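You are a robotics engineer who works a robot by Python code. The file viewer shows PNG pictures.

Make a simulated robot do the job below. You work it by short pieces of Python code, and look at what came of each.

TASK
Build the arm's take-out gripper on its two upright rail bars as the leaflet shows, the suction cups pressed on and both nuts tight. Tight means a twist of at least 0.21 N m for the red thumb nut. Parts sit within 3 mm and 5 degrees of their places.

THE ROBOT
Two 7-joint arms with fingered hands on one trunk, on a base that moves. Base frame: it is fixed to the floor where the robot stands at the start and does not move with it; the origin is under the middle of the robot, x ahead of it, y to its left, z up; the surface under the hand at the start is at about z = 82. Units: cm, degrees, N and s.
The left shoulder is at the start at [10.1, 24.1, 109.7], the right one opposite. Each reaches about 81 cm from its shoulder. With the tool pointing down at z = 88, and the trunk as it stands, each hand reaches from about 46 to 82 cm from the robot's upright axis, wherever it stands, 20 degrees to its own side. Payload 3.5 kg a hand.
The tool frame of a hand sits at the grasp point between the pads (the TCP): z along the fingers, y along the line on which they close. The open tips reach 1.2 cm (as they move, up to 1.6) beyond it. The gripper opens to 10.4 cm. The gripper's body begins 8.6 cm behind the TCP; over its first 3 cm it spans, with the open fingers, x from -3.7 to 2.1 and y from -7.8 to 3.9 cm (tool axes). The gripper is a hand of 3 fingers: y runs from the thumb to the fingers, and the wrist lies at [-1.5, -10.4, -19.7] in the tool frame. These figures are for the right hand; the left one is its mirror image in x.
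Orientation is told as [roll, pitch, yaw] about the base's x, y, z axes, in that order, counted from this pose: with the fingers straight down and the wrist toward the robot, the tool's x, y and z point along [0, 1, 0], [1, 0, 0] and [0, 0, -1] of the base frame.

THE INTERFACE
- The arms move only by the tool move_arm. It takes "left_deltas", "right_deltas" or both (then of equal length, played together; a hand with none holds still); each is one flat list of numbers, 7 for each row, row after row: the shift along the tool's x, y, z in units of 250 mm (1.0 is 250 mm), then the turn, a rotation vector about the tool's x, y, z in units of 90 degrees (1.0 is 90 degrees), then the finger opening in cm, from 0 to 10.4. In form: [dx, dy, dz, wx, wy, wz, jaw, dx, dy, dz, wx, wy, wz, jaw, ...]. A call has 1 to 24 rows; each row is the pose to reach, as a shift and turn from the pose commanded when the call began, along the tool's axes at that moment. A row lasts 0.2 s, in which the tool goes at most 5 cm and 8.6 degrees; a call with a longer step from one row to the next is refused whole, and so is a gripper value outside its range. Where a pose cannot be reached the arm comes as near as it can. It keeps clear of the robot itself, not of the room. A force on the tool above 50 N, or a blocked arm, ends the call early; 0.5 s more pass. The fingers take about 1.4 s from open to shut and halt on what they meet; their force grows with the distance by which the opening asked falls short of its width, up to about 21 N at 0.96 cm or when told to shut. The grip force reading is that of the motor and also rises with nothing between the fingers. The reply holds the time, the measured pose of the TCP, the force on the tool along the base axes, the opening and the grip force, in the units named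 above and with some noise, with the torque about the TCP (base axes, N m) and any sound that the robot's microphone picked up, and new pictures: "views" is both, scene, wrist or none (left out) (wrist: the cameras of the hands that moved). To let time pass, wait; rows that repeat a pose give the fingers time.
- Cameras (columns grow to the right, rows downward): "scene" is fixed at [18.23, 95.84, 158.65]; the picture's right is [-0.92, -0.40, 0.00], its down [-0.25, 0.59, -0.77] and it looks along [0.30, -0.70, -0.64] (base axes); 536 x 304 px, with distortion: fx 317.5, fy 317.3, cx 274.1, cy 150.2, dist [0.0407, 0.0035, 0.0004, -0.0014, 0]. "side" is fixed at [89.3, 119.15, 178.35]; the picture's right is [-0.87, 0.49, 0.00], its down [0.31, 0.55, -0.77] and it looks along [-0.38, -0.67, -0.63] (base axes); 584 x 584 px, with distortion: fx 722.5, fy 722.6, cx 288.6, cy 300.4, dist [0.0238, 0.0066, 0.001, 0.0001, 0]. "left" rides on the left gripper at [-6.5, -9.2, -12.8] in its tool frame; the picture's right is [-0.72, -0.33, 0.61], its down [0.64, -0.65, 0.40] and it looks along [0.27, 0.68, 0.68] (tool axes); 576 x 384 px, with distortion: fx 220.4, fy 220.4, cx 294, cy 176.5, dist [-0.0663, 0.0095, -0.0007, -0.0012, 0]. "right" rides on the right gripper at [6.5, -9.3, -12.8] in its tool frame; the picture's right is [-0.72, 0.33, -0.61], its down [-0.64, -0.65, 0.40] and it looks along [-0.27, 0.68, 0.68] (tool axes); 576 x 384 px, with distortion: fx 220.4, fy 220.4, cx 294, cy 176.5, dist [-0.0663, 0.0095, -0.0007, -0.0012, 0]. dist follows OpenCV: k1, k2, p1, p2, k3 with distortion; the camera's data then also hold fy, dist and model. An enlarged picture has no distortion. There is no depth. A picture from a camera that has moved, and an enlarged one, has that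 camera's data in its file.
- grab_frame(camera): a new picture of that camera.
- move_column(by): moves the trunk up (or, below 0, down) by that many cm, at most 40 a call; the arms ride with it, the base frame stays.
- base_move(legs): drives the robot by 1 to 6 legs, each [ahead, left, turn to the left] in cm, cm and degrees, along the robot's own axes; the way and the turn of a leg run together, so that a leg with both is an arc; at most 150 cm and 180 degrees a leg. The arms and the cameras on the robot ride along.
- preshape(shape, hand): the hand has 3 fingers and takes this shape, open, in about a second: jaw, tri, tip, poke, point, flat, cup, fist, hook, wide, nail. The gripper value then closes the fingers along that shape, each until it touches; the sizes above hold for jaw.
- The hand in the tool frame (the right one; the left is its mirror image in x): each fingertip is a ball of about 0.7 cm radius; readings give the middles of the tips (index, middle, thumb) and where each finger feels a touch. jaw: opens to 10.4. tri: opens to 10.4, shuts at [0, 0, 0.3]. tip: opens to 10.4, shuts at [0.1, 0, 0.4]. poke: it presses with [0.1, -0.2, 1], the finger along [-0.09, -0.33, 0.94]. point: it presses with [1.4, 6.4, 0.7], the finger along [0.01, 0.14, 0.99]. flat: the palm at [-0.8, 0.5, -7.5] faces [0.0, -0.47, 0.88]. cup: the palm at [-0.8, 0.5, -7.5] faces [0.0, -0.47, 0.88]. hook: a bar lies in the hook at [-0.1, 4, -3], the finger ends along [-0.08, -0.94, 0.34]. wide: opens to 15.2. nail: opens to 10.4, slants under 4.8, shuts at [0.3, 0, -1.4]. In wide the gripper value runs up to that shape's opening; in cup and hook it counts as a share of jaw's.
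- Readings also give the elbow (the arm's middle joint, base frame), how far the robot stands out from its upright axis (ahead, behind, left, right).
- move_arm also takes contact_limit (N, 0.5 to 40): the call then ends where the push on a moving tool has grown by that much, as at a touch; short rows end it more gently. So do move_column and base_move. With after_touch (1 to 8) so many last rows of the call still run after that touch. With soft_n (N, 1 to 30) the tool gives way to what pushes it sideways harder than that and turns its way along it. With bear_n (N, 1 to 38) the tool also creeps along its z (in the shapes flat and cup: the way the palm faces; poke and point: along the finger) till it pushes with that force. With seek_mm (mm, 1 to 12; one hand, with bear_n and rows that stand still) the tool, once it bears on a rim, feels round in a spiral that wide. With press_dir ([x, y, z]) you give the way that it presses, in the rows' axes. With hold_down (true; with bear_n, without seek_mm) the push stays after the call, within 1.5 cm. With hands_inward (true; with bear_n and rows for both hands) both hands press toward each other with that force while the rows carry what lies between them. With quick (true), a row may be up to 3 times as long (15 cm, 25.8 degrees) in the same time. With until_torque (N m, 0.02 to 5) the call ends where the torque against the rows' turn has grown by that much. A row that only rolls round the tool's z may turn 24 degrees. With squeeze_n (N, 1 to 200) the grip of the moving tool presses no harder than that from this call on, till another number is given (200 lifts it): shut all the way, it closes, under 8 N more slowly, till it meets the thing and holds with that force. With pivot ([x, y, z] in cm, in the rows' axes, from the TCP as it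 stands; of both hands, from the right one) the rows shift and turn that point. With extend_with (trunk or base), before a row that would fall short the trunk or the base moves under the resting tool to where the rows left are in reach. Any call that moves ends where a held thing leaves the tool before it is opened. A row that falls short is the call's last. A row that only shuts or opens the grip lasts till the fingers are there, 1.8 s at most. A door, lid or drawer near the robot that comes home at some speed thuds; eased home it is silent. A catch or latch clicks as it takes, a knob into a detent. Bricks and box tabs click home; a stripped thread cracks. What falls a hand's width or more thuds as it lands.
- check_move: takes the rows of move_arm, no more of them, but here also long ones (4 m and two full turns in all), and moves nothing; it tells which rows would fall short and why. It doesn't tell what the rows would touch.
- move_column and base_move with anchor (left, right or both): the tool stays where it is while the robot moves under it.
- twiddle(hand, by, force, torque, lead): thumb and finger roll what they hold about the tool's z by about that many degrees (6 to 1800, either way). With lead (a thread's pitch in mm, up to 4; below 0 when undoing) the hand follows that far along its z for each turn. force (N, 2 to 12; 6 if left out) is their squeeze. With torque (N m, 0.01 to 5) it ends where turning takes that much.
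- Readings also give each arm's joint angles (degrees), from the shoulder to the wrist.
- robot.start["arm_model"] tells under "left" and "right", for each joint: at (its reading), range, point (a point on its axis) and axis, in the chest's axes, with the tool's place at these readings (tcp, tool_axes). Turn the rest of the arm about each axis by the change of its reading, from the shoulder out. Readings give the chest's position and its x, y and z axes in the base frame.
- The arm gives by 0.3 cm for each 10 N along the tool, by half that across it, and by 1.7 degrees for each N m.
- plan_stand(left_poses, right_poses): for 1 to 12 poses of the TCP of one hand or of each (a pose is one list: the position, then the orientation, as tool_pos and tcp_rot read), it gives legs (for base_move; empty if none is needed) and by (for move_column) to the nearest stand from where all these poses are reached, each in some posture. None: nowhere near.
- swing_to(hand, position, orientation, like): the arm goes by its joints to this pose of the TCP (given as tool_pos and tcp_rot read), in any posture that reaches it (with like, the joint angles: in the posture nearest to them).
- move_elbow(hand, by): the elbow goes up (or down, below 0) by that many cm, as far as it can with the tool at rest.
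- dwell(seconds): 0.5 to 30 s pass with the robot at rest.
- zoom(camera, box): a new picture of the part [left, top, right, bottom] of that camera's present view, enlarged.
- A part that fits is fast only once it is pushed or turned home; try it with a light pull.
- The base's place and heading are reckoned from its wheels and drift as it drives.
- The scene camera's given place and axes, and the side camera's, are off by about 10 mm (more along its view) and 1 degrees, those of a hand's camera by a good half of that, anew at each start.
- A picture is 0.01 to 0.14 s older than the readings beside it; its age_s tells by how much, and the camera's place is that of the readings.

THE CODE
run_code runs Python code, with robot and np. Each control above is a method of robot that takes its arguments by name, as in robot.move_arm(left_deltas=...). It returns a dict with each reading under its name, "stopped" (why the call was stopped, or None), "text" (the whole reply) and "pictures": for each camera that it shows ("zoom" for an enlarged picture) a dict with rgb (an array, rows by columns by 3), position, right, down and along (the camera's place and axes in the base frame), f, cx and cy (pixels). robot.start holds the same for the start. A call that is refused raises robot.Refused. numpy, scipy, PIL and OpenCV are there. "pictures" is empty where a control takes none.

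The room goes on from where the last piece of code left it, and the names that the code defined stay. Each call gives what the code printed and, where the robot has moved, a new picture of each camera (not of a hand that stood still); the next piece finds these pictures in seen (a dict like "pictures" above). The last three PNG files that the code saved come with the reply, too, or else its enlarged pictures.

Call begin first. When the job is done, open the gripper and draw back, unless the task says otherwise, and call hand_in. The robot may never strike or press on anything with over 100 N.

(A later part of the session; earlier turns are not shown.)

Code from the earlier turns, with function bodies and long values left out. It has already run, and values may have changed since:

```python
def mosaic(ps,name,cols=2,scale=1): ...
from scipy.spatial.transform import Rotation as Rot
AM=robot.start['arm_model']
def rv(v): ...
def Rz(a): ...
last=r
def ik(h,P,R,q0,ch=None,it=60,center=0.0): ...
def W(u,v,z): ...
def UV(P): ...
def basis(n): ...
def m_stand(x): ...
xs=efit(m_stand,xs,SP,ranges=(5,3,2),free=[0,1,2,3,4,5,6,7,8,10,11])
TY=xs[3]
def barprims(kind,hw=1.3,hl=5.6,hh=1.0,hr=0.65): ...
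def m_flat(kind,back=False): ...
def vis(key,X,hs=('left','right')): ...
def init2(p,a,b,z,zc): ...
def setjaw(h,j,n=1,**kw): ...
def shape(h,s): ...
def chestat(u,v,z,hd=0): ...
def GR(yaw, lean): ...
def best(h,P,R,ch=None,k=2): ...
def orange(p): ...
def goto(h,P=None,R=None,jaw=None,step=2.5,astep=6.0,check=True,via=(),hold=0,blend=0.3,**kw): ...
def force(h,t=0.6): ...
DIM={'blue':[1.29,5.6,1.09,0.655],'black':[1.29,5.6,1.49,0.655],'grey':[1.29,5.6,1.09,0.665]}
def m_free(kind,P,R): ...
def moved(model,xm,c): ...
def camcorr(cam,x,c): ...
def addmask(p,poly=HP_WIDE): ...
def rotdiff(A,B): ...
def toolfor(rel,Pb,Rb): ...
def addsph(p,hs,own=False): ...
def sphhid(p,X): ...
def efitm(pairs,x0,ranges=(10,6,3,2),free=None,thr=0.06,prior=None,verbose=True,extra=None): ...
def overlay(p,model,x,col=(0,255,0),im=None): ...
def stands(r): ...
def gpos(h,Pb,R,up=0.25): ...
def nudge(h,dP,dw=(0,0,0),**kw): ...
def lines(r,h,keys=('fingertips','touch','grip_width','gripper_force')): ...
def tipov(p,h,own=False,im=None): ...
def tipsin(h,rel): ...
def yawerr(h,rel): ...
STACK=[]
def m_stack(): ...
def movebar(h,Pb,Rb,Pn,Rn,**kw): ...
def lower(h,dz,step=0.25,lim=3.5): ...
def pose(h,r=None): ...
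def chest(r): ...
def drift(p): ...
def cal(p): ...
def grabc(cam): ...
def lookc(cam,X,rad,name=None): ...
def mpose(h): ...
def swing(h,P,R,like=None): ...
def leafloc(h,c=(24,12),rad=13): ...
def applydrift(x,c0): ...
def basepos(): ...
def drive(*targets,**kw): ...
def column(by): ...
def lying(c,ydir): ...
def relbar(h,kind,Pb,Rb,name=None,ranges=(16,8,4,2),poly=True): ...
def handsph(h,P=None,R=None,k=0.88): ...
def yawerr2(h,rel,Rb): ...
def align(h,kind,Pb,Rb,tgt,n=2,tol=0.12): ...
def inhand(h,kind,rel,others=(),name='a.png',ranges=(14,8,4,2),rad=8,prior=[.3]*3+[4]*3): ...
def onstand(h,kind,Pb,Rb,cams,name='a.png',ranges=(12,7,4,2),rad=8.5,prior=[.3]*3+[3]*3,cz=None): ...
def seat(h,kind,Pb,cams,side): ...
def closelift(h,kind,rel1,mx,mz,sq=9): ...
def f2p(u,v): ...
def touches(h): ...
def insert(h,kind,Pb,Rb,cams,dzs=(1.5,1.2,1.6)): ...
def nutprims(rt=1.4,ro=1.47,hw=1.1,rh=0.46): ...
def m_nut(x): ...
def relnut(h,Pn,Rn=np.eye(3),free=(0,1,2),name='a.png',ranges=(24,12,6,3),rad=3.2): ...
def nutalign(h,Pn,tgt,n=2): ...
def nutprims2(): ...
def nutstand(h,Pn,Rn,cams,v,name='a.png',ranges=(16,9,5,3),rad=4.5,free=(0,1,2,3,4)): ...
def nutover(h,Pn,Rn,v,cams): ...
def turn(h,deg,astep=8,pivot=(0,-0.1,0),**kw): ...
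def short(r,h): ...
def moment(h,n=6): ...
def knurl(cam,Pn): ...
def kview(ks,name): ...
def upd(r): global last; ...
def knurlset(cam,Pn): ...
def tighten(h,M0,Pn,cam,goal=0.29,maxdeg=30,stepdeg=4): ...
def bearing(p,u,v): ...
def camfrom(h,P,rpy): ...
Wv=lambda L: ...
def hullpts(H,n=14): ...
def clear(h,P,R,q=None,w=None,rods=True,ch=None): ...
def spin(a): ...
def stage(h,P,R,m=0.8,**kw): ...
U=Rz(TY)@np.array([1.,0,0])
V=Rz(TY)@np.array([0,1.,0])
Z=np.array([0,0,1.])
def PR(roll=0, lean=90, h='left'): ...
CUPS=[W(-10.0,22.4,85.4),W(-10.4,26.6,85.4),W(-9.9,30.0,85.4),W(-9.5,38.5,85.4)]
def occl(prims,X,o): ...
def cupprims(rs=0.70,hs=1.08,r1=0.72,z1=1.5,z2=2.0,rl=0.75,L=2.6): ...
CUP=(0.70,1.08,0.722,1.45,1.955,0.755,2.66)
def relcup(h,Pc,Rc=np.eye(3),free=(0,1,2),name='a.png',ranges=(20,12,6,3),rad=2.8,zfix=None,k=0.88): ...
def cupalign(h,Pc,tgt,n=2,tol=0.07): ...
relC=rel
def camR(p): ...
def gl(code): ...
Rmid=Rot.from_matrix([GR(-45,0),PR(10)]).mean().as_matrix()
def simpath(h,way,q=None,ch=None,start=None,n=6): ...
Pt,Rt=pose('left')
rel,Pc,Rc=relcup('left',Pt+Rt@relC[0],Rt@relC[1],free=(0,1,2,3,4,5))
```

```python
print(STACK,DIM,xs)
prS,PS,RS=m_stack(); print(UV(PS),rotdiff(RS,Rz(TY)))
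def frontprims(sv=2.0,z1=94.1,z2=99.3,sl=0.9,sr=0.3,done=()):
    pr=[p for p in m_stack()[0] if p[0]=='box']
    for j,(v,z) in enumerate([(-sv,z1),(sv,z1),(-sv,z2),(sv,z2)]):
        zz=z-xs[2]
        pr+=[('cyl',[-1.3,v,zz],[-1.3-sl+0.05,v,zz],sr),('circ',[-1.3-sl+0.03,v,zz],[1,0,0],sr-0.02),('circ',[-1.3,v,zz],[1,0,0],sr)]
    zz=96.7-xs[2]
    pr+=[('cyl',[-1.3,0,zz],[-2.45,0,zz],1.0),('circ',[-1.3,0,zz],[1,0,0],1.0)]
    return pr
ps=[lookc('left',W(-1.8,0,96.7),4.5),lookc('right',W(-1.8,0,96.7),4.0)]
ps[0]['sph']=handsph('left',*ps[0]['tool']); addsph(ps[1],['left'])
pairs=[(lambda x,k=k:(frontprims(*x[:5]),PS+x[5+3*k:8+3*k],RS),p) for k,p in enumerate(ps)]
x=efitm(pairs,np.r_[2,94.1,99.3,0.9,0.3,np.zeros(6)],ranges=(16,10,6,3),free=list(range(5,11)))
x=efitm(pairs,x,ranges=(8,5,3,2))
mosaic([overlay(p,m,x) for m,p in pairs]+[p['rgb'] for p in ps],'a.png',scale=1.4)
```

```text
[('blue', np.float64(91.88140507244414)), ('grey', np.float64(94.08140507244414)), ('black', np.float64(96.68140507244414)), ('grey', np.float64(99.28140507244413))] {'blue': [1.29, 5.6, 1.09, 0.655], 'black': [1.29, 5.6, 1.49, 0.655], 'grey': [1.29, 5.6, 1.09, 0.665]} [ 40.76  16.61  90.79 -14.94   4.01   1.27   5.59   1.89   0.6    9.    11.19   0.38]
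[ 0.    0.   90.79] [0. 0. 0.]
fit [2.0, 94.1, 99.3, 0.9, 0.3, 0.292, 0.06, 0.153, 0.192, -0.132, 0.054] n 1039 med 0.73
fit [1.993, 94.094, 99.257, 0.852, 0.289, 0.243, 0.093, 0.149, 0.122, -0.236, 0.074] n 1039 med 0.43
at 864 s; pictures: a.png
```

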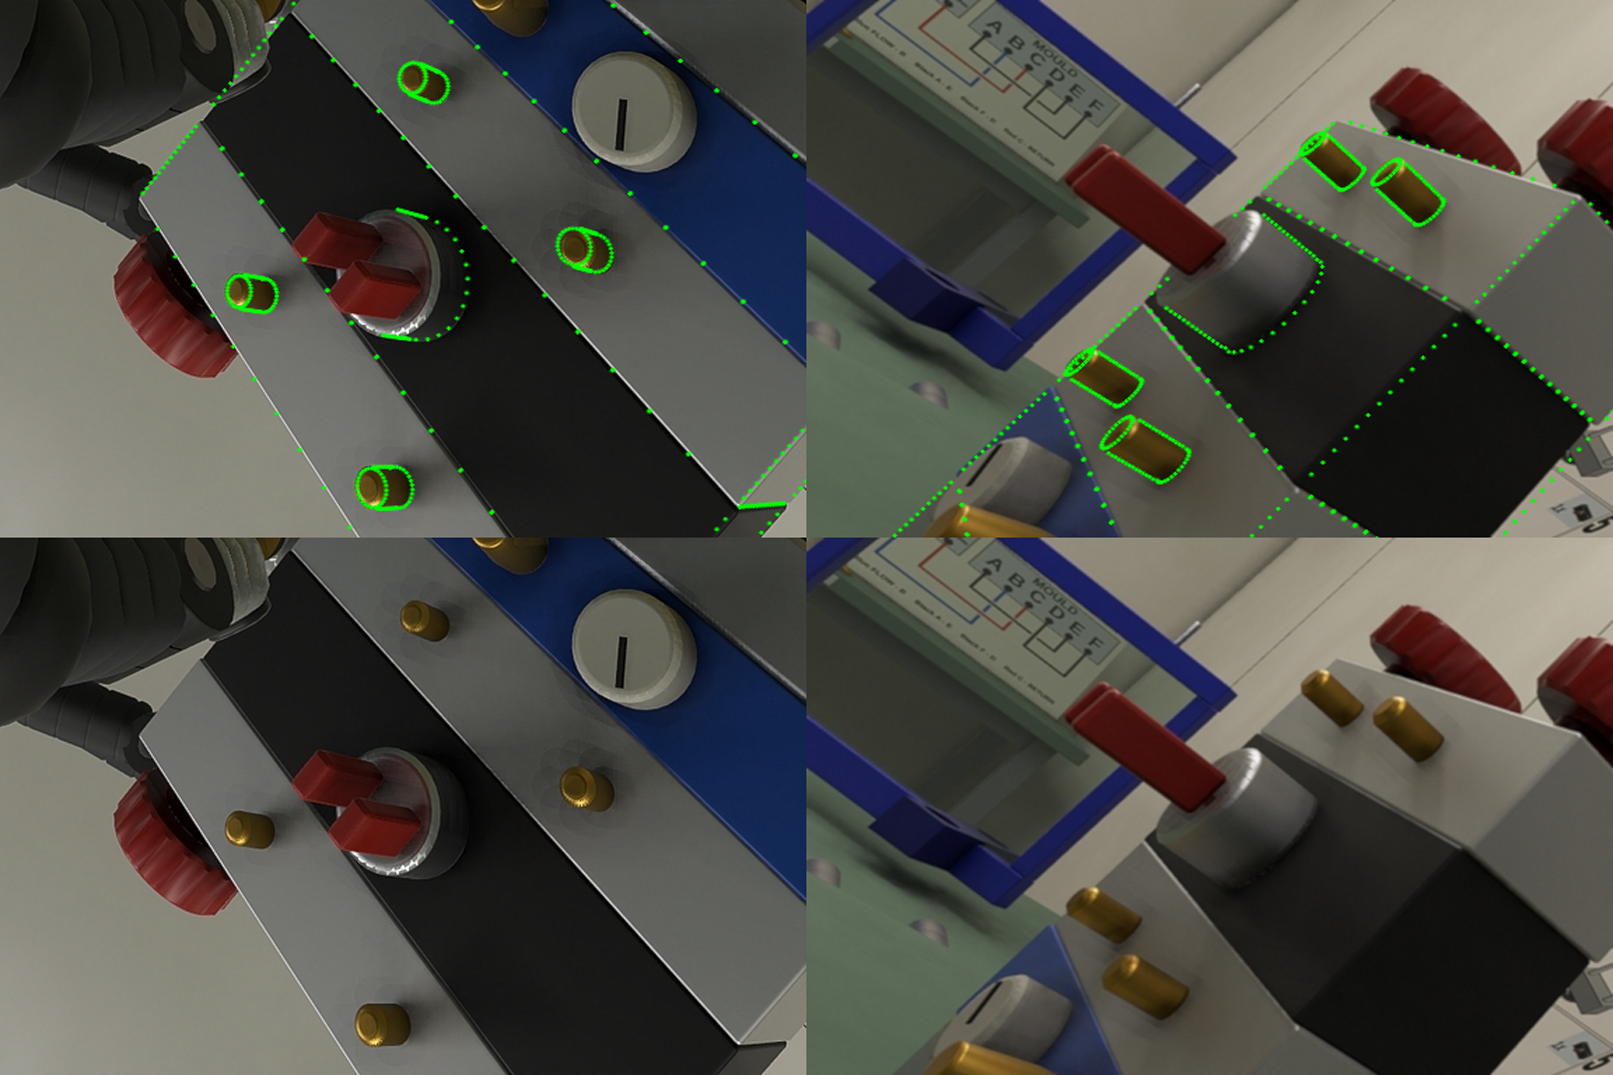

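```python
FP=(2.0,94.09,99.27,0.86,0.29)
SPG=[(-2.0,94.09),(2.0,94.09),(-2.0,99.27),(2.0,99.27)]
DONE=[]
def cupR(ax):  # frame with z along ax
    a,b,_=basis(ax); a=np.array(a); z=np.array(ax)/np.linalg.norm(ax); return np.array([a,np.cross(z,a),z]).T
def cupstand(j,Pc,Rc,h='left',cams=('left','right'),name='a.png',ranges=(16,9,5,3,2),rad=3.6,held=True,rotprior=4):
    v,z=SPG[j]; ps=[]; Pc=np.array(Pc,float); cen=W(-2.6,v*0.7,z+(0.5 if j<2 else -0.5))
    for c in cams:
        p=lookc(c,cen,rad)
        if c==h: p['sph']=handsph(h,*p['tool'])
        elif h: addsph(p,[h])
        else: p['sph']=[]
        p['sph']=p['sph']+[(W(-1.3-t,SPG[i][0],SPG[i][1]),0.8) for i in DONE if i!=j for t in(0.5,1.3,2.1)]
        ps.append(p)
    prS=frontprims(*FP); prB=cupprims(*CUP); pairs=[]
    for k,p in enumerate(ps):
        q=dict(p); q['sph']=p['sph']+[(Pc+Rc[:,2]*t,0.85) for t in(0.45,1.3,2.1)]
        pairs.append((lambda x,k=k:(prS,PS+x[6+3*k:9+3*k],RS),q))
        pairs.append((lambda x,k=k:(prB,Pc+x[:3]+x[6+3*k:9+3*k],rv(x[3:6])@Rc),p))
    x0=np.r_[np.zeros(6),np.concatenate([OFF.get(c,np.zeros(3)) for c in cams])]
    x=efitm(pairs,x0,ranges=ranges,prior=[.3]*3+[rotprior]*3+[.3]*3*len(cams),verbose=False)
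    for k,c in enumerate(cams): OFF[c]=x[6+3*k:9+3*k].copy()
    if name: mosaic([overlay(p,pairs[2*k+1][0],x,(255,255,0),overlay(pairs[2*k][1],pairs[2*k][0],x)) for k,p in enumerate(ps)]+[p['rgb'].astype(np.uint8) for p in ps],name,cols=len(ps),scale=1.2)
    P=Pc+x[:3];R=rv(x[3:6])@Rc; e=UV(P)-[-1.3,v,z]; a=-R[:,2]@Rz(TY)
    print('cup base - seat (u,v,z)',e.round(2),'axis tilt (v,z) deg',(a[1:]*57.3).round(1),'off',{c:(OFF[c]@Rz(TY)).round(2).tolist() for c in cams})
    return P,R,e
OFF={'left':x[5:8].copy(),'right':x[8:11].copy()}
def predcup(h='left'):
    Pt,Rt=grabc(h)['tool']; return Pt+Rt@relC[0]-OFF[h],Rt@relC[1]
relC=(np.array([-0.13,0.09,2.05]),rel[1])
Pc,Rc=predcup(); print(UV(Pc))
def aim(j,Pc,Rc,gap,h='left',rot=True,**kw):
    v,z=SPG[j]; Q=np.eye(3)
    if rot:
        w=np.cross(Rc[:,2],-U); Q=rv(w*57.3)
    return movebar(h,Pc,Rc,W(-1.3-gap,v,z),Q@Rc,**kw)
aim(0,Pc,Rc,2.2,step=1.0,contact_limit=3)
Pc,Rc,e=cupstand(0,*predcup())
```

```text
[-7.28 -2.2  93.89]
cup base - seat (u,v,z) [-2.34  0.17  0.03] axis tilt (v,z) deg [-0.2 -0.1] off {'left': [0.36, 0.25, 0.11], 'right': [0.18, -0.13, 0.07]}
at 866 s; pictures: scene, left, side, a.png
```

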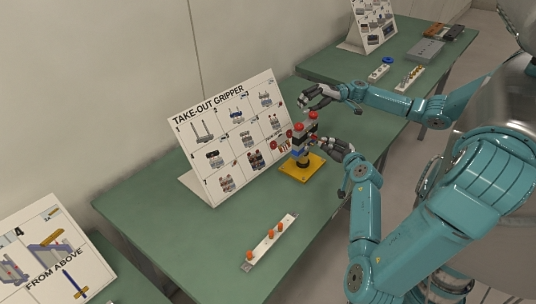

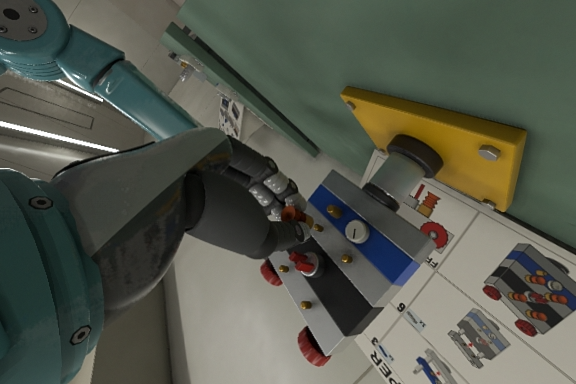

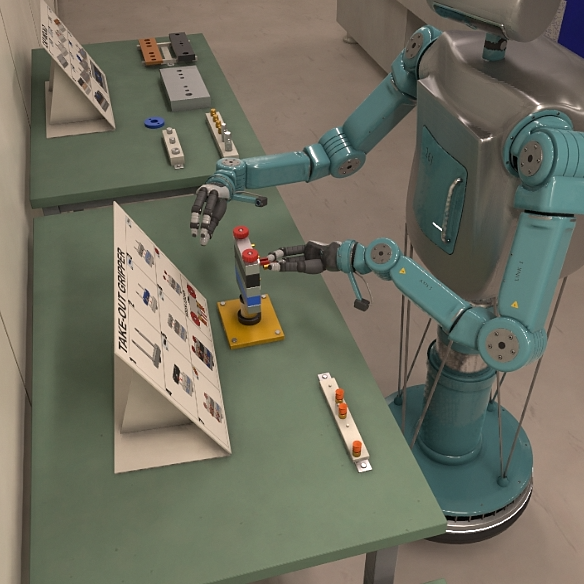

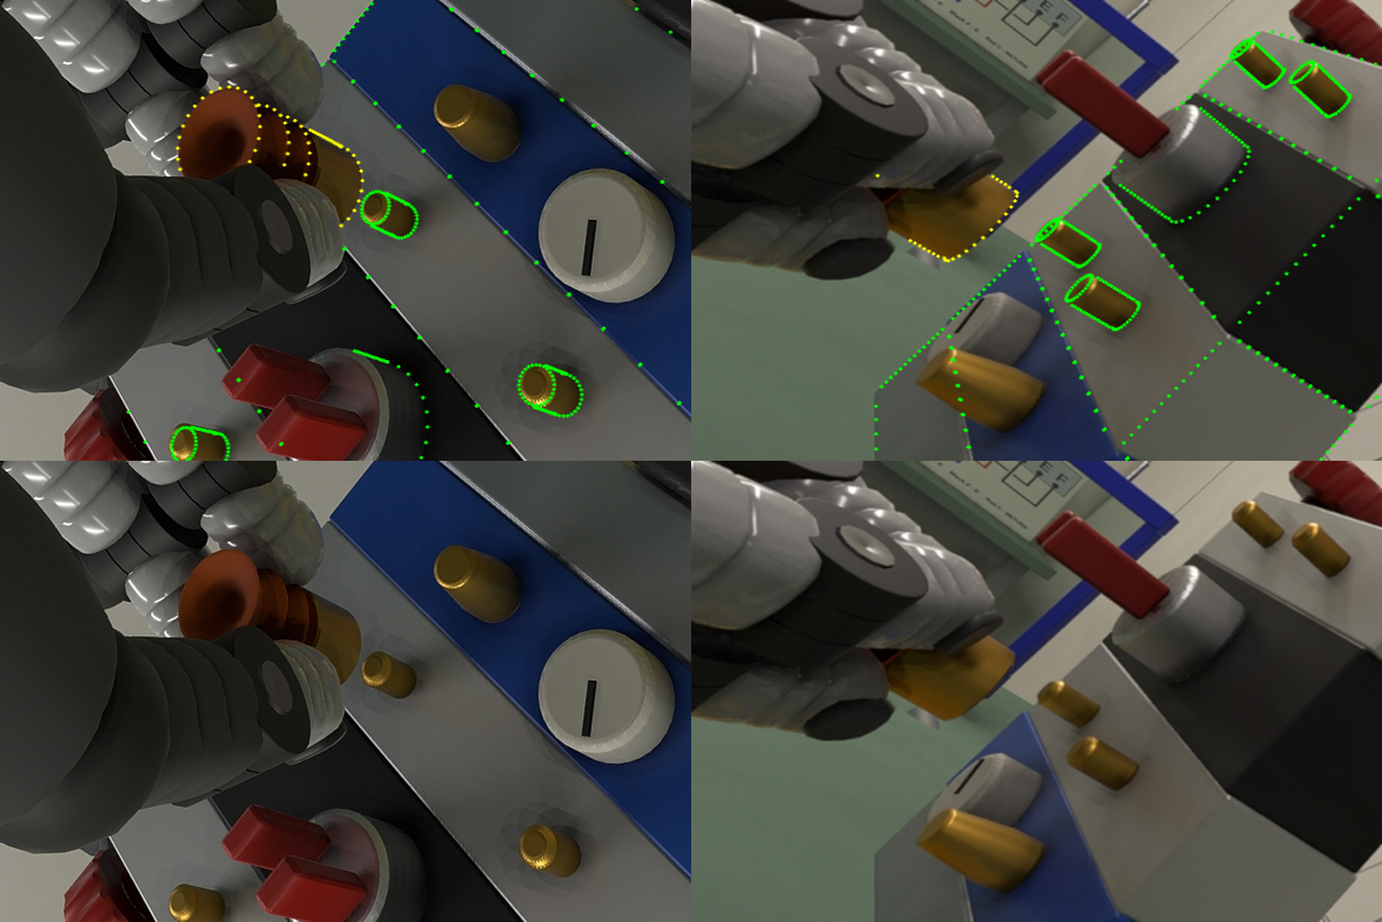

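```python
aim(0,Pc,Rc,1.15,step=0.5,contact_limit=3)
Pc,Rc,e=cupstand(0,*predcup())
if np.abs(e[1:]).max()>0.04:
    aim(0,Pc,Rc,1.1,rot=False,step=0.5,contact_limit=3)
    Pc,Rc,e=cupstand(0,*predcup())
print(force('left'))
```

```text
cup base - seat (u,v,z) [-1.15 -0.1  -0.09] axis tilt (v,z) deg [-0.1 -0.1] off {'left': [0.22, 0.2, 0.18], 'right': [0.19, -0.13, 0.08]}
cup base - seat (u,v,z) [-1.09 -0.04 -0.08] axis tilt (v,z) deg [-0.4 -0. ] off {'left': [0.27, 0.27, 0.07], 'right': [0.19, -0.12, 0.07]}
[ 0.07 -0.13  0.12]
at 868 s; pictures: scene, left, side, a.png
```

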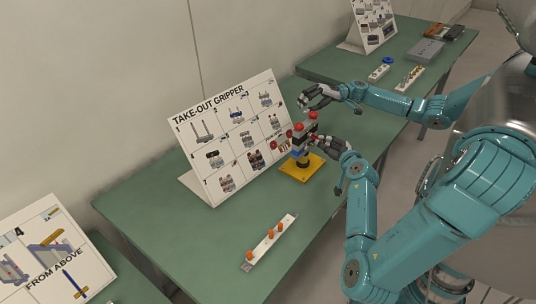

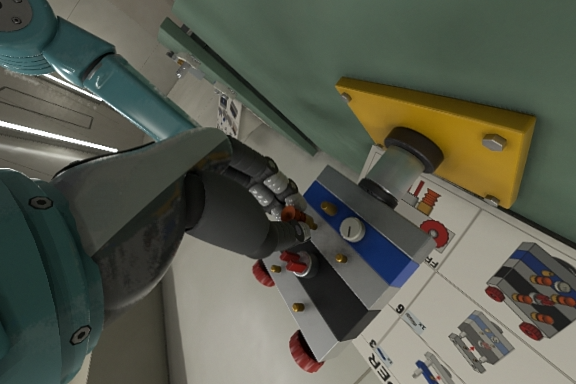

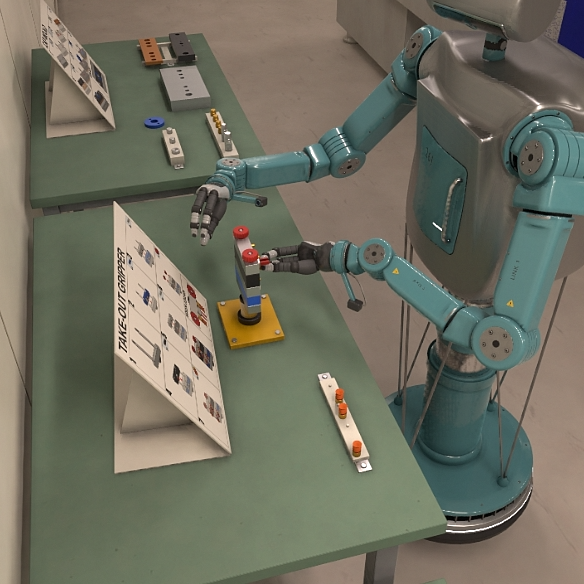

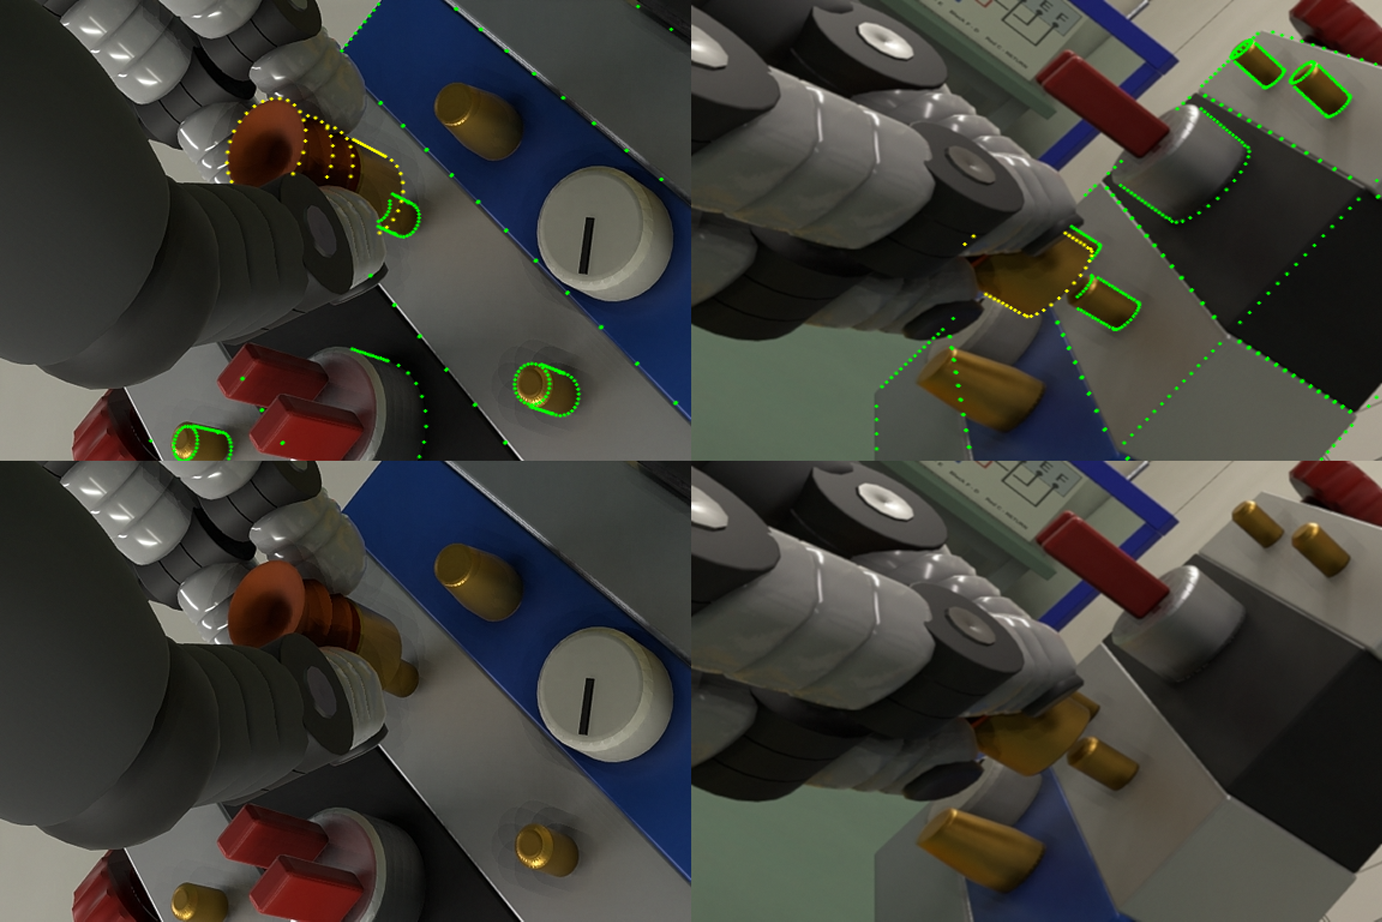

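```python
def FU(h='left'): return (np.array(force(h))@Rz(TY)).round(1)
aim(0,Pc,Rc,0.55,rot=False,step=0.1,contact_limit=2.5)
print(FU()); lines(last,'left')
Pc,Rc,e=cupstand(0,*predcup())
```

```text
[ 0.2 -0.7 -1. ]
left_grip_width: 0.69 ; left_gripper_force: 8.1 ; left_fingertips: [[-0.83, 1.13, 0.35], [0.91, 0.87, 0.39], [-0.06, -1.03, 0.37]] ; left_touch: [[-0.61, 0.87, 0.31], [0.45, 0.61, 0.43], [-0.1, -0.37, 0.35]]
cup base - seat (u,v,z) [-0.61  0.02  0.02] axis tilt (v,z) deg [-0.8 -1.3] off {'left': [0.32, 0.23, 0.14], 'right': [0.21, -0.08, 0.08]}
at 871 s; pictures: scene, left, side, a.png
```

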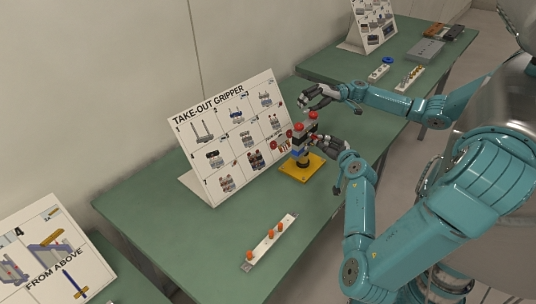

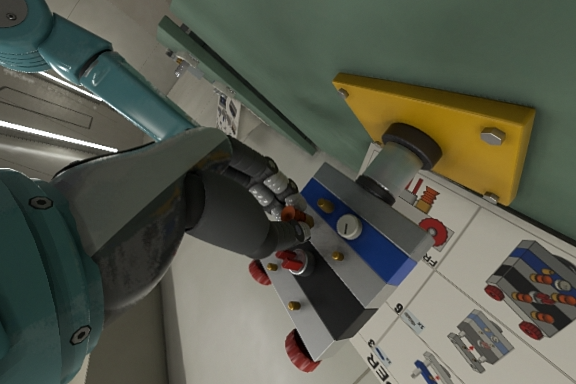

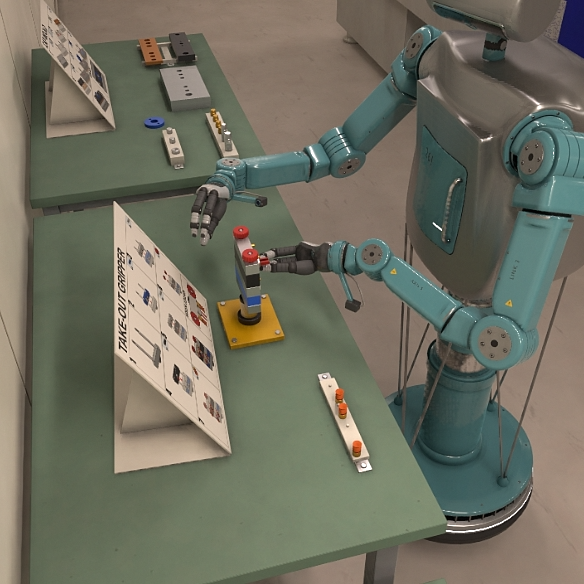

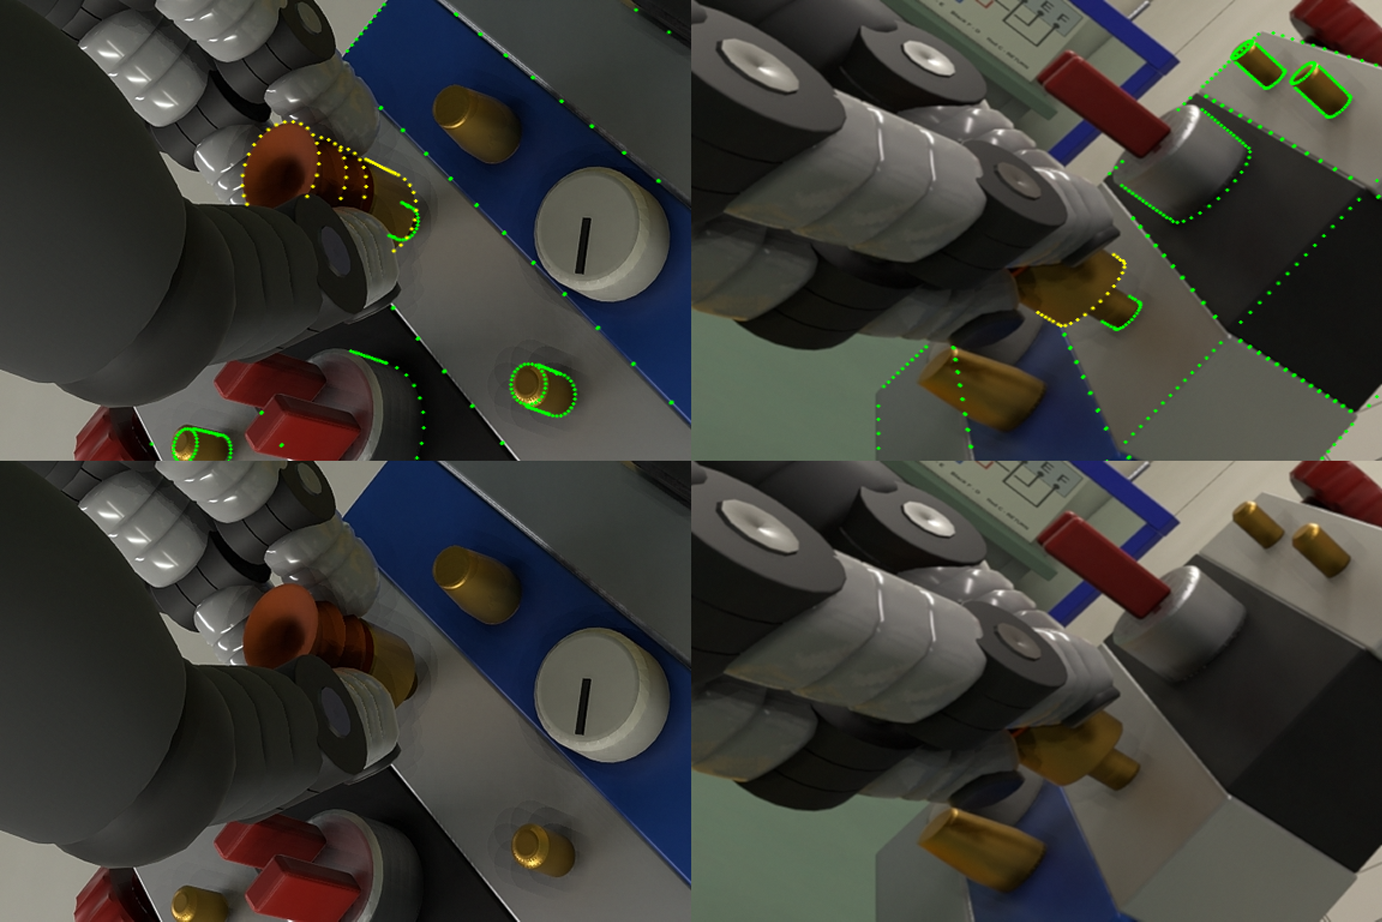

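```python
r=nudge('left',U*0.85-V*0.03-Z*0.04,step=0.08,contact_limit=5)
print(FU()); lines(last,'left')
Pc,Rc,e=cupstand(0,*predcup())
```

```text
NOTE ['heard: snap']
['heard: snap']
[-3.2  0.3 -0.8]
left_grip_width: 0.69 ; left_gripper_force: 8.3 ; left_fingertips: [[-0.83, 1.13, 0.35], [0.91, 0.87, 0.39], [-0.06, -1.03, 0.37]] ; left_touch: [[-0.5, 0.78, 0.3], [0.42, 0.64, 0.42], [-0.13, -0.53, 0.22]]
cup base - seat (u,v,z) [ 0.02 -0.   -0.  ] axis tilt (v,z) deg [-0.3  0.1] off {'left': [0.35, 0.31, 0.12], 'right': [0.24, -0.09, 0.12]}
at 874 s; pictures: scene, left, side, a.png
```

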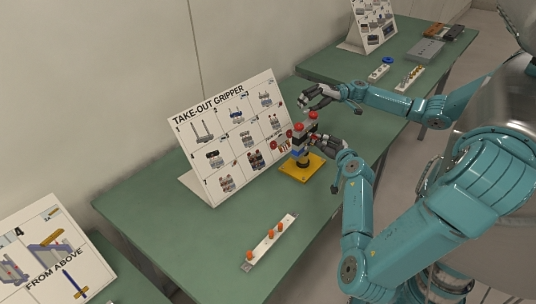

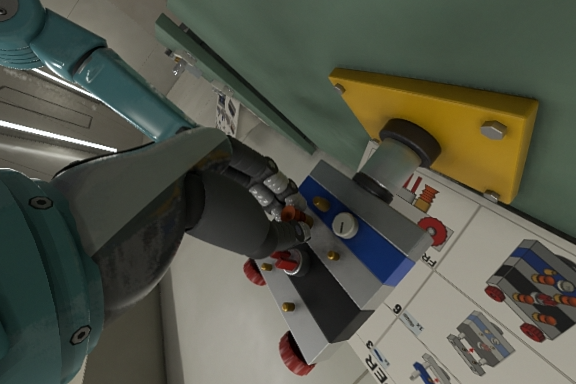

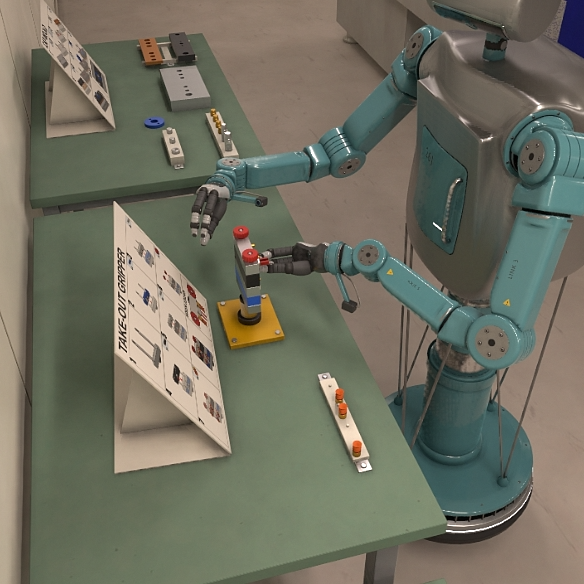

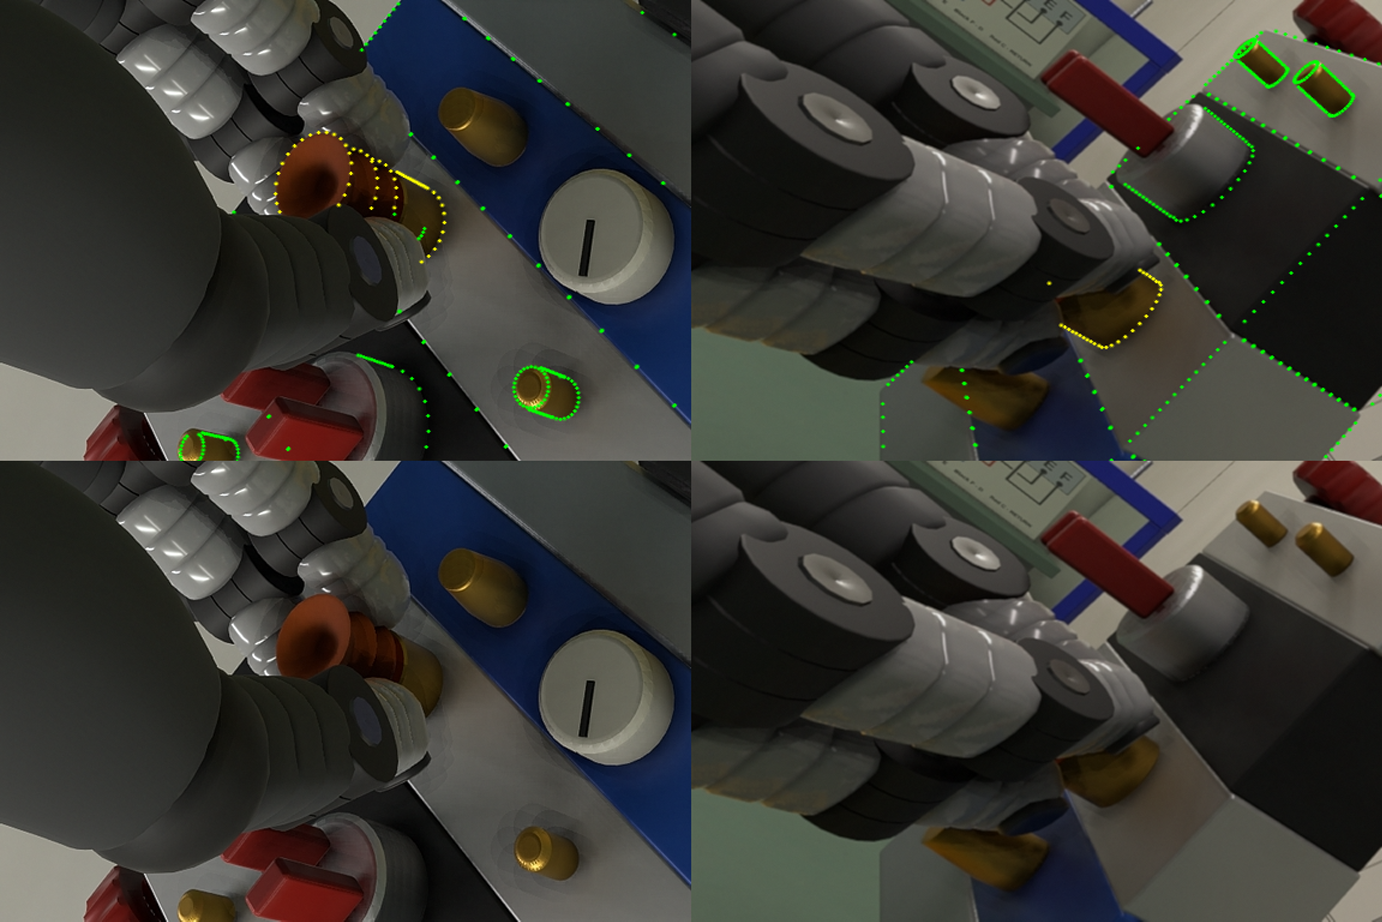

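```python
def pulltest(h='left',goal=1.3):
    for i in range(7):
        nudge(h,-U*0.08,step=0.08); F=FU(h); print('  back',i+1,F)
        if F[0]>goal: break
    return F
F=pulltest()
Pc,Rc,e=cupstand(0,W(-1.3,*SPG[0]),Rc)
```

```text
back 1 [-3.3  1.  -0.3]
  back 2 [-2.9  0.9 -0.6]
  back 3 [-0.8 -0.1 -2.6]
  back 4 [ 1.8 -0.4 -2.1]
cup base - seat (u,v,z) [ 0.02 -0.01 -0.  ] axis tilt (v,z) deg [-0.7  0.1] off {'left': [0.18, 0.19, 0.28], 'right': [0.24, -0.11, 0.13]}
at 877 s; pictures: scene, side, a.png
```

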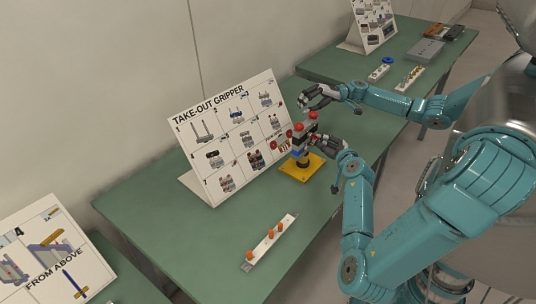

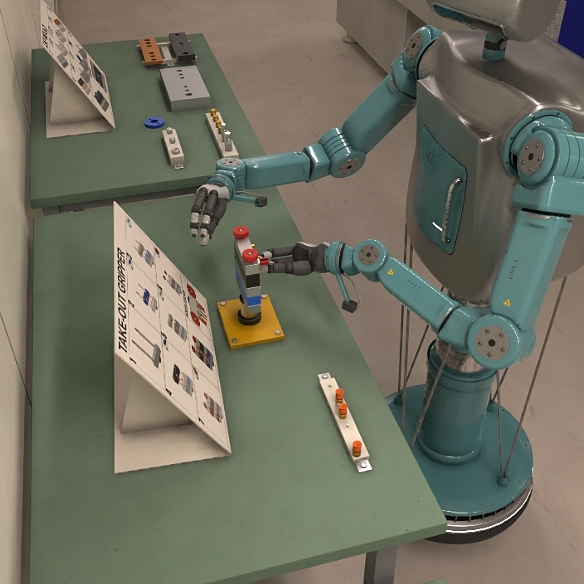

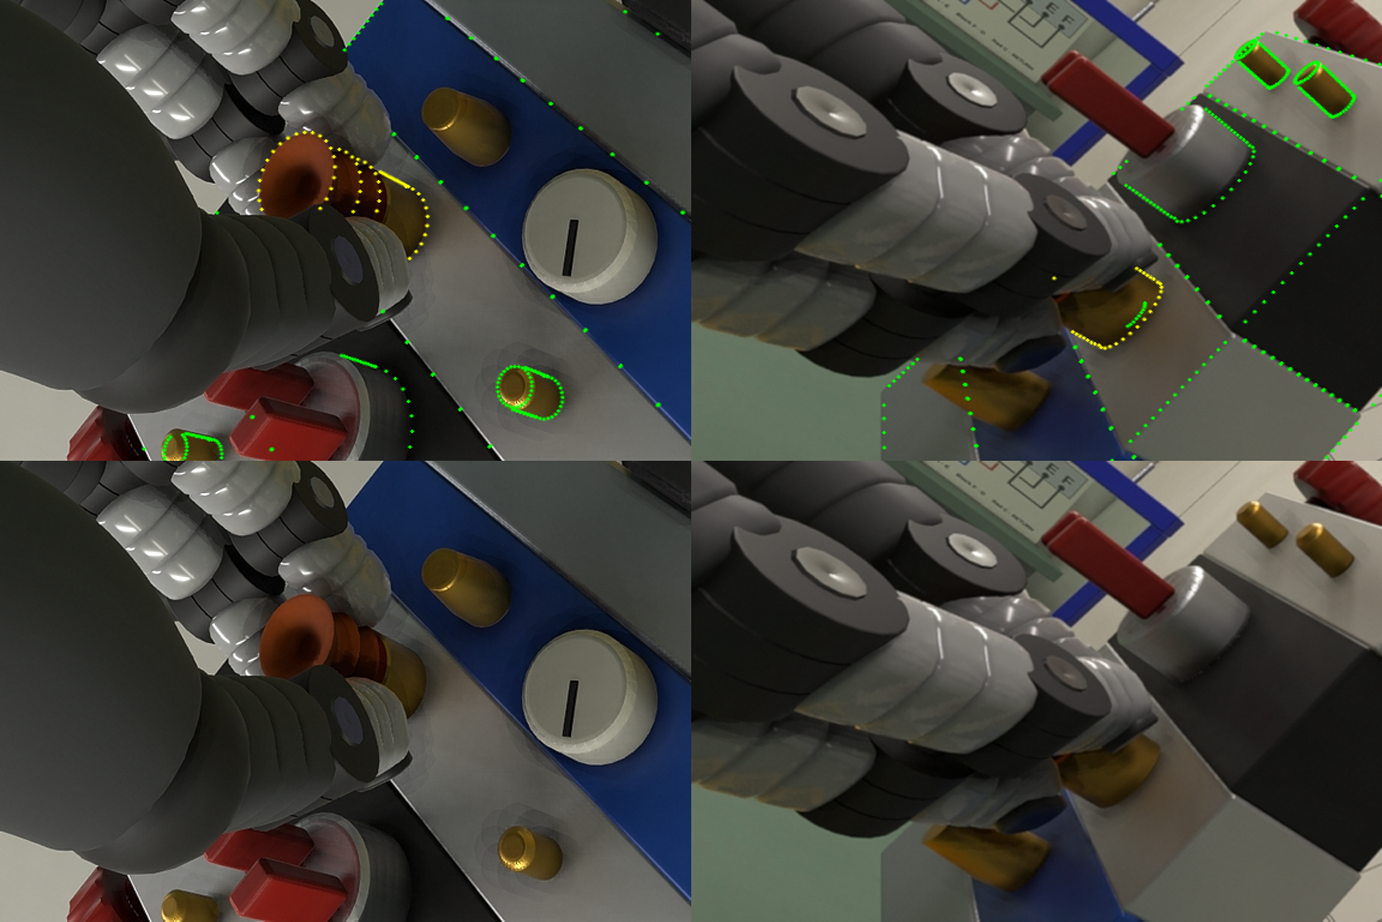

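```python
def finishcup(j,h='left',op=1.6):
    nudge(h,U*0.35,step=0.1,contact_limit=7); print('press',FU(h))
    nudge(h,-U*0.1,step=0.1)
    setjaw(h,op,n=4); lines(last,h); print('open',FU(h))
    r=nudge(h,-U*3.0,step=0.5,contact_limit=2.5); print('back',FU(h))
    if r['stopped']: return False
    nudge(h,-U*3.0,step=1.5)
    DONE.append(j)
    return cupstand(j,W(-1.3,*SPG[j]),cupR(-U),h)
Pc,Rc,e=finishcup(0)
```

```text
press [-3.9  0.2 -1.1]
left_grip_width: 1.59 ; left_gripper_force: 0.0 ; left_fingertips: [[-0.92, 1.48, 0.4], [0.91, 1.57, 0.4], [0.02, -1.59, 0.34]]
open [-0.2  0.2 -0.1]
back [-0.1 -0.1 -0.1]
cup base - seat (u,v,z) [ 0.05  0.   -0.01] axis tilt (v,z) deg [ 0.1 -0.1] off {'left': [0.37, 0.13, 0.26], 'right': [0.25, -0.09, 0.13]}
at 885 s; pictures: scene, left, side, a.png
```

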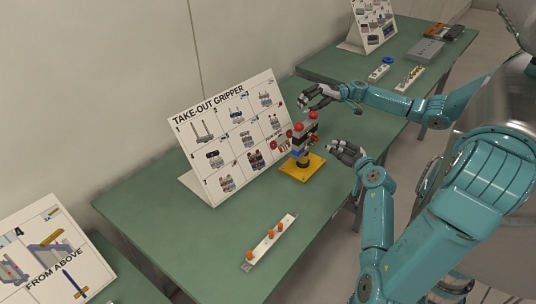

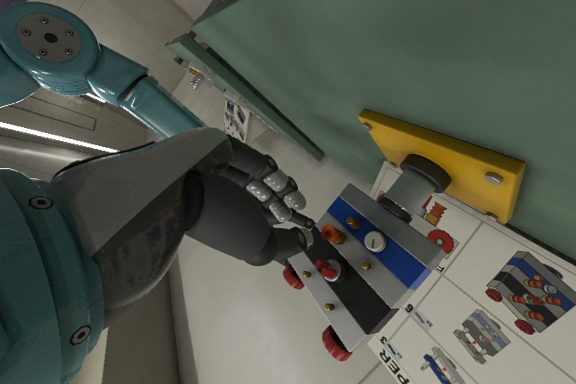

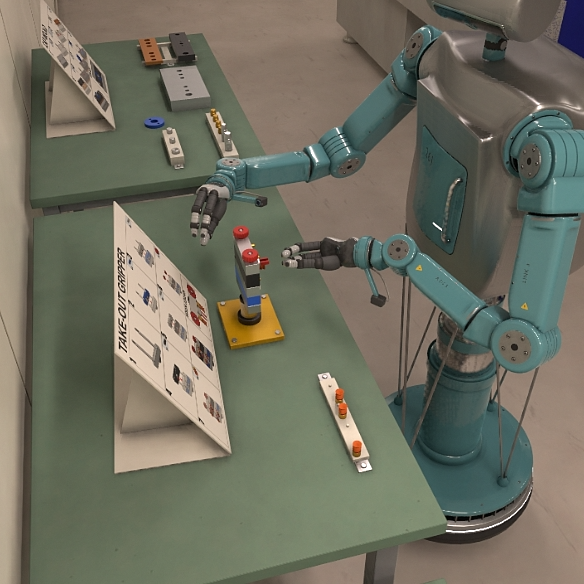

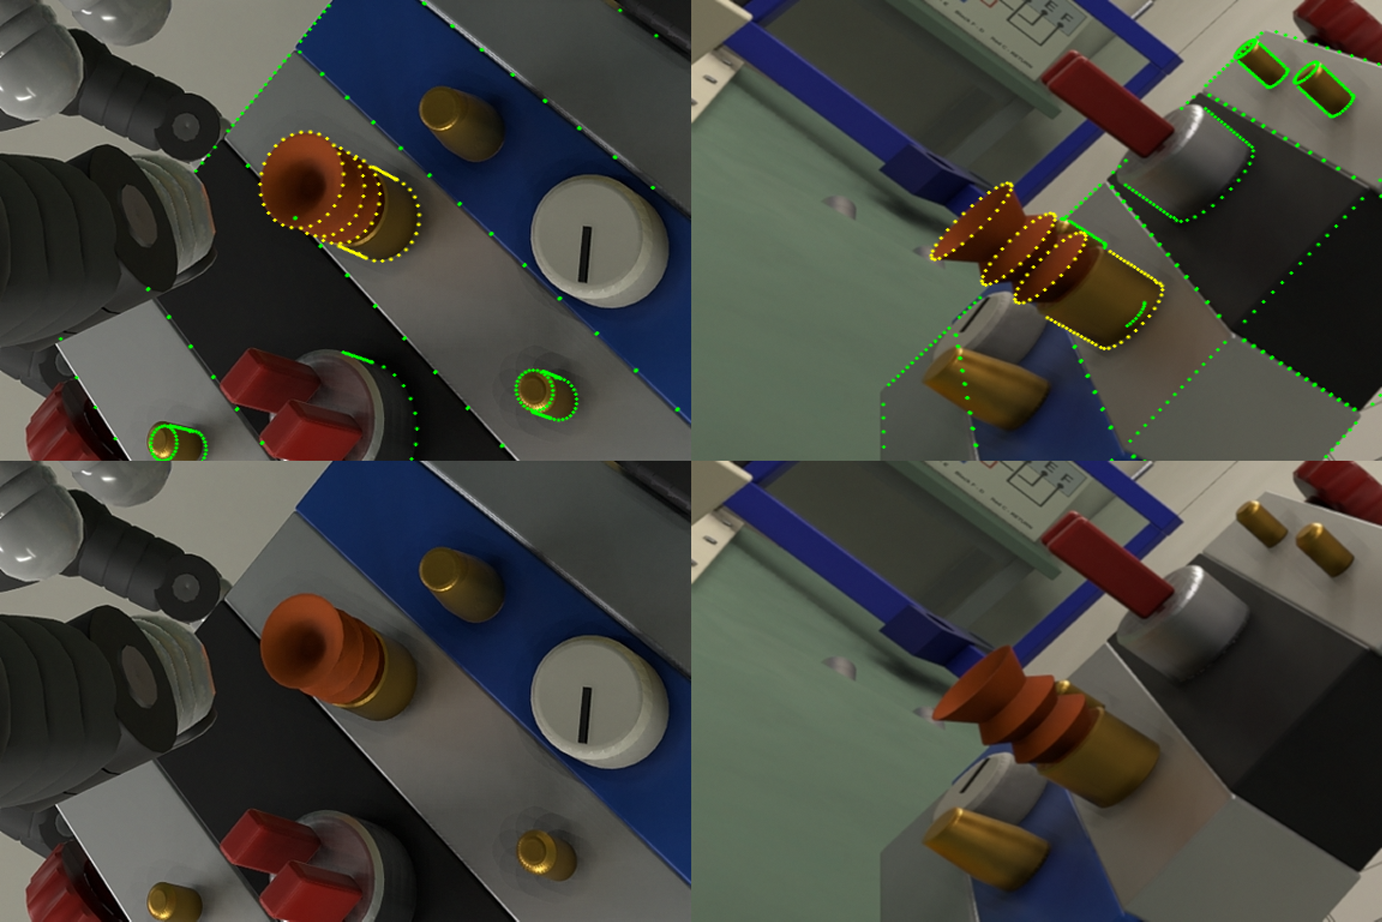

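```python
def torack(i):
    stage('left',W(-9.3,2,94.5),GR(-90,-50),m=1.5,step=2.5)
    stage('left',W(-8.3,14,94),GR(-90,-20),m=1.5,step=2.5)
    setjaw('left',3.2)
    u=UV(CUPS[i]); stage('left',W(u[0],u[1]-3,93),GR(-45,0),m=1.5,step=2.5)
    stage('left',CUPS[i]+[0.12,0.15,2.6],GR(-45,0),m=1.5,step=2)
    rel,Pc=cupalign('left',CUPS[i]-[0,0,2.6]+[0.12,0.15,0],[0,0.03,4.2],1)
    return Pc
def pickcup(Pc,zt=2.15):
    rel,Pc=cupalign('left',Pc,[0,0.03,zt],3,tol=0.11)
    setjaw('left',0,n=7,squeeze_n=8); lines(last,'left'); print(force('left'))
    rel,Pc,Rc=relcup('left',Pc,free=(0,1,2,3,4)); print(rel[0],rel[1][:,2]*57.3)
    return rel
def liftcup(rel):
    nudge('left',[0,0,0.6],step=0.2,contact_limit=6); nudge('left',[0,0,2.8],step=0.6,contact_limit=6); print(force('left')); lines(last,'left')
    Pt,Rt=grabc('left')['tool']
    rel,Pc,Rc=relcup('left',Pt+Rt@rel[0],Rt@rel[1],free=(0,1,2,3,4)); print(rel[0],rel[1][:,2]*57.3)
    return rel
Pc=torack(1)
rel=pickcup(Pc,2.3)
```

```text
[-9.27  1.89 94.47] [25.5, 31.0, -49.6, 132.0, 17.0, -59.8, -40.2] {'leaf': (19.9, 'tip'), 'wall': (51.5, 'tip'), 'rods': (3.2, 'tip'), 'table': (13.8, 'cam'), 'nb': (54.6, 'body')}
[-8.48 14.04 93.93] [37.3, 48.7, -38.2, 119.7, 71.0, -66.7, -47.8] {'leaf': (19.2, 'tip'), 'wall': (50.5, 'tip'), 'rods': (6.0, 'fing'), 'table': (18.4, 'body'), 'nb': (66.9, 'body')}
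[-10.35  23.54  93.08] [22.3, 61.2, -23.7, 122.6, 66.8, -63.6, -5.2] {'leaf': (19.8, 'tip'), 'wall': (49.7, 'fing'), 'rods': (13.5, 'fing'), 'table': (17.9, 'body'), 'nb': (76.8, 'body')}
[-10.31  26.71  87.99] [15.3, 62.6, -23.6, 115.3, 68.8, -54.5, -14.7] {'leaf': (17.8, 'tip'), 'wall': (49.6, 'fing'), 'rods': (16.6, 'fing'), 'table': (12.8, 'body'), 'nb': (79.2, 'body')}
fit [0.049, -0.02, -0.08, 0.0, 0.0, 0.0] n 107 med 0.19
cup base in tool [-0.07  0.06  5.26] world [-10.27  26.77  82.72]
fit [0.164, -0.185, 0.013, 0.0, 0.0, 0.0] n 107 med 0.22
cup base in tool [-0.05  0.18  4.19] world [-10.06  26.63  82.73]
fit [0.003, -0.005, 0.001, 0.0, 0.0, 0.0] n 107 med 0.23
cup base in tool [-0.05  0.19  4.19] world [-10.06  26.63  82.73]
fit [-0.144, 0.064, -0.064, 0.0, 0.0, 0.0] n 107 med 0.23
cup base in tool [-0.04  0.09  2.27] world [-10.22  26.65  82.67]
left_grip_width: 0.79 ; left_gripper_force: 5.5 ; left_fingertips: [[-0.83, 1.14, 0.4], [0.87, 0.98, 0.44], [0.04, -1.16, 0.26]] ; left_touch: [[-0.55, 0.74, 0.42], [0.45, 0.64, 0.38], [-0.01, -0.56, 0.26]]
[-0.01 -0.27 -0.15]
fit [-0.087, 0.067, 0.098, 1.17, 0.625, 0.0] n 66 med 0.19
[-0.07 -0.02  2.16] [  0.02   1.28 -57.29]
at 898 s; pictures: scene, left, side, a.png
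```

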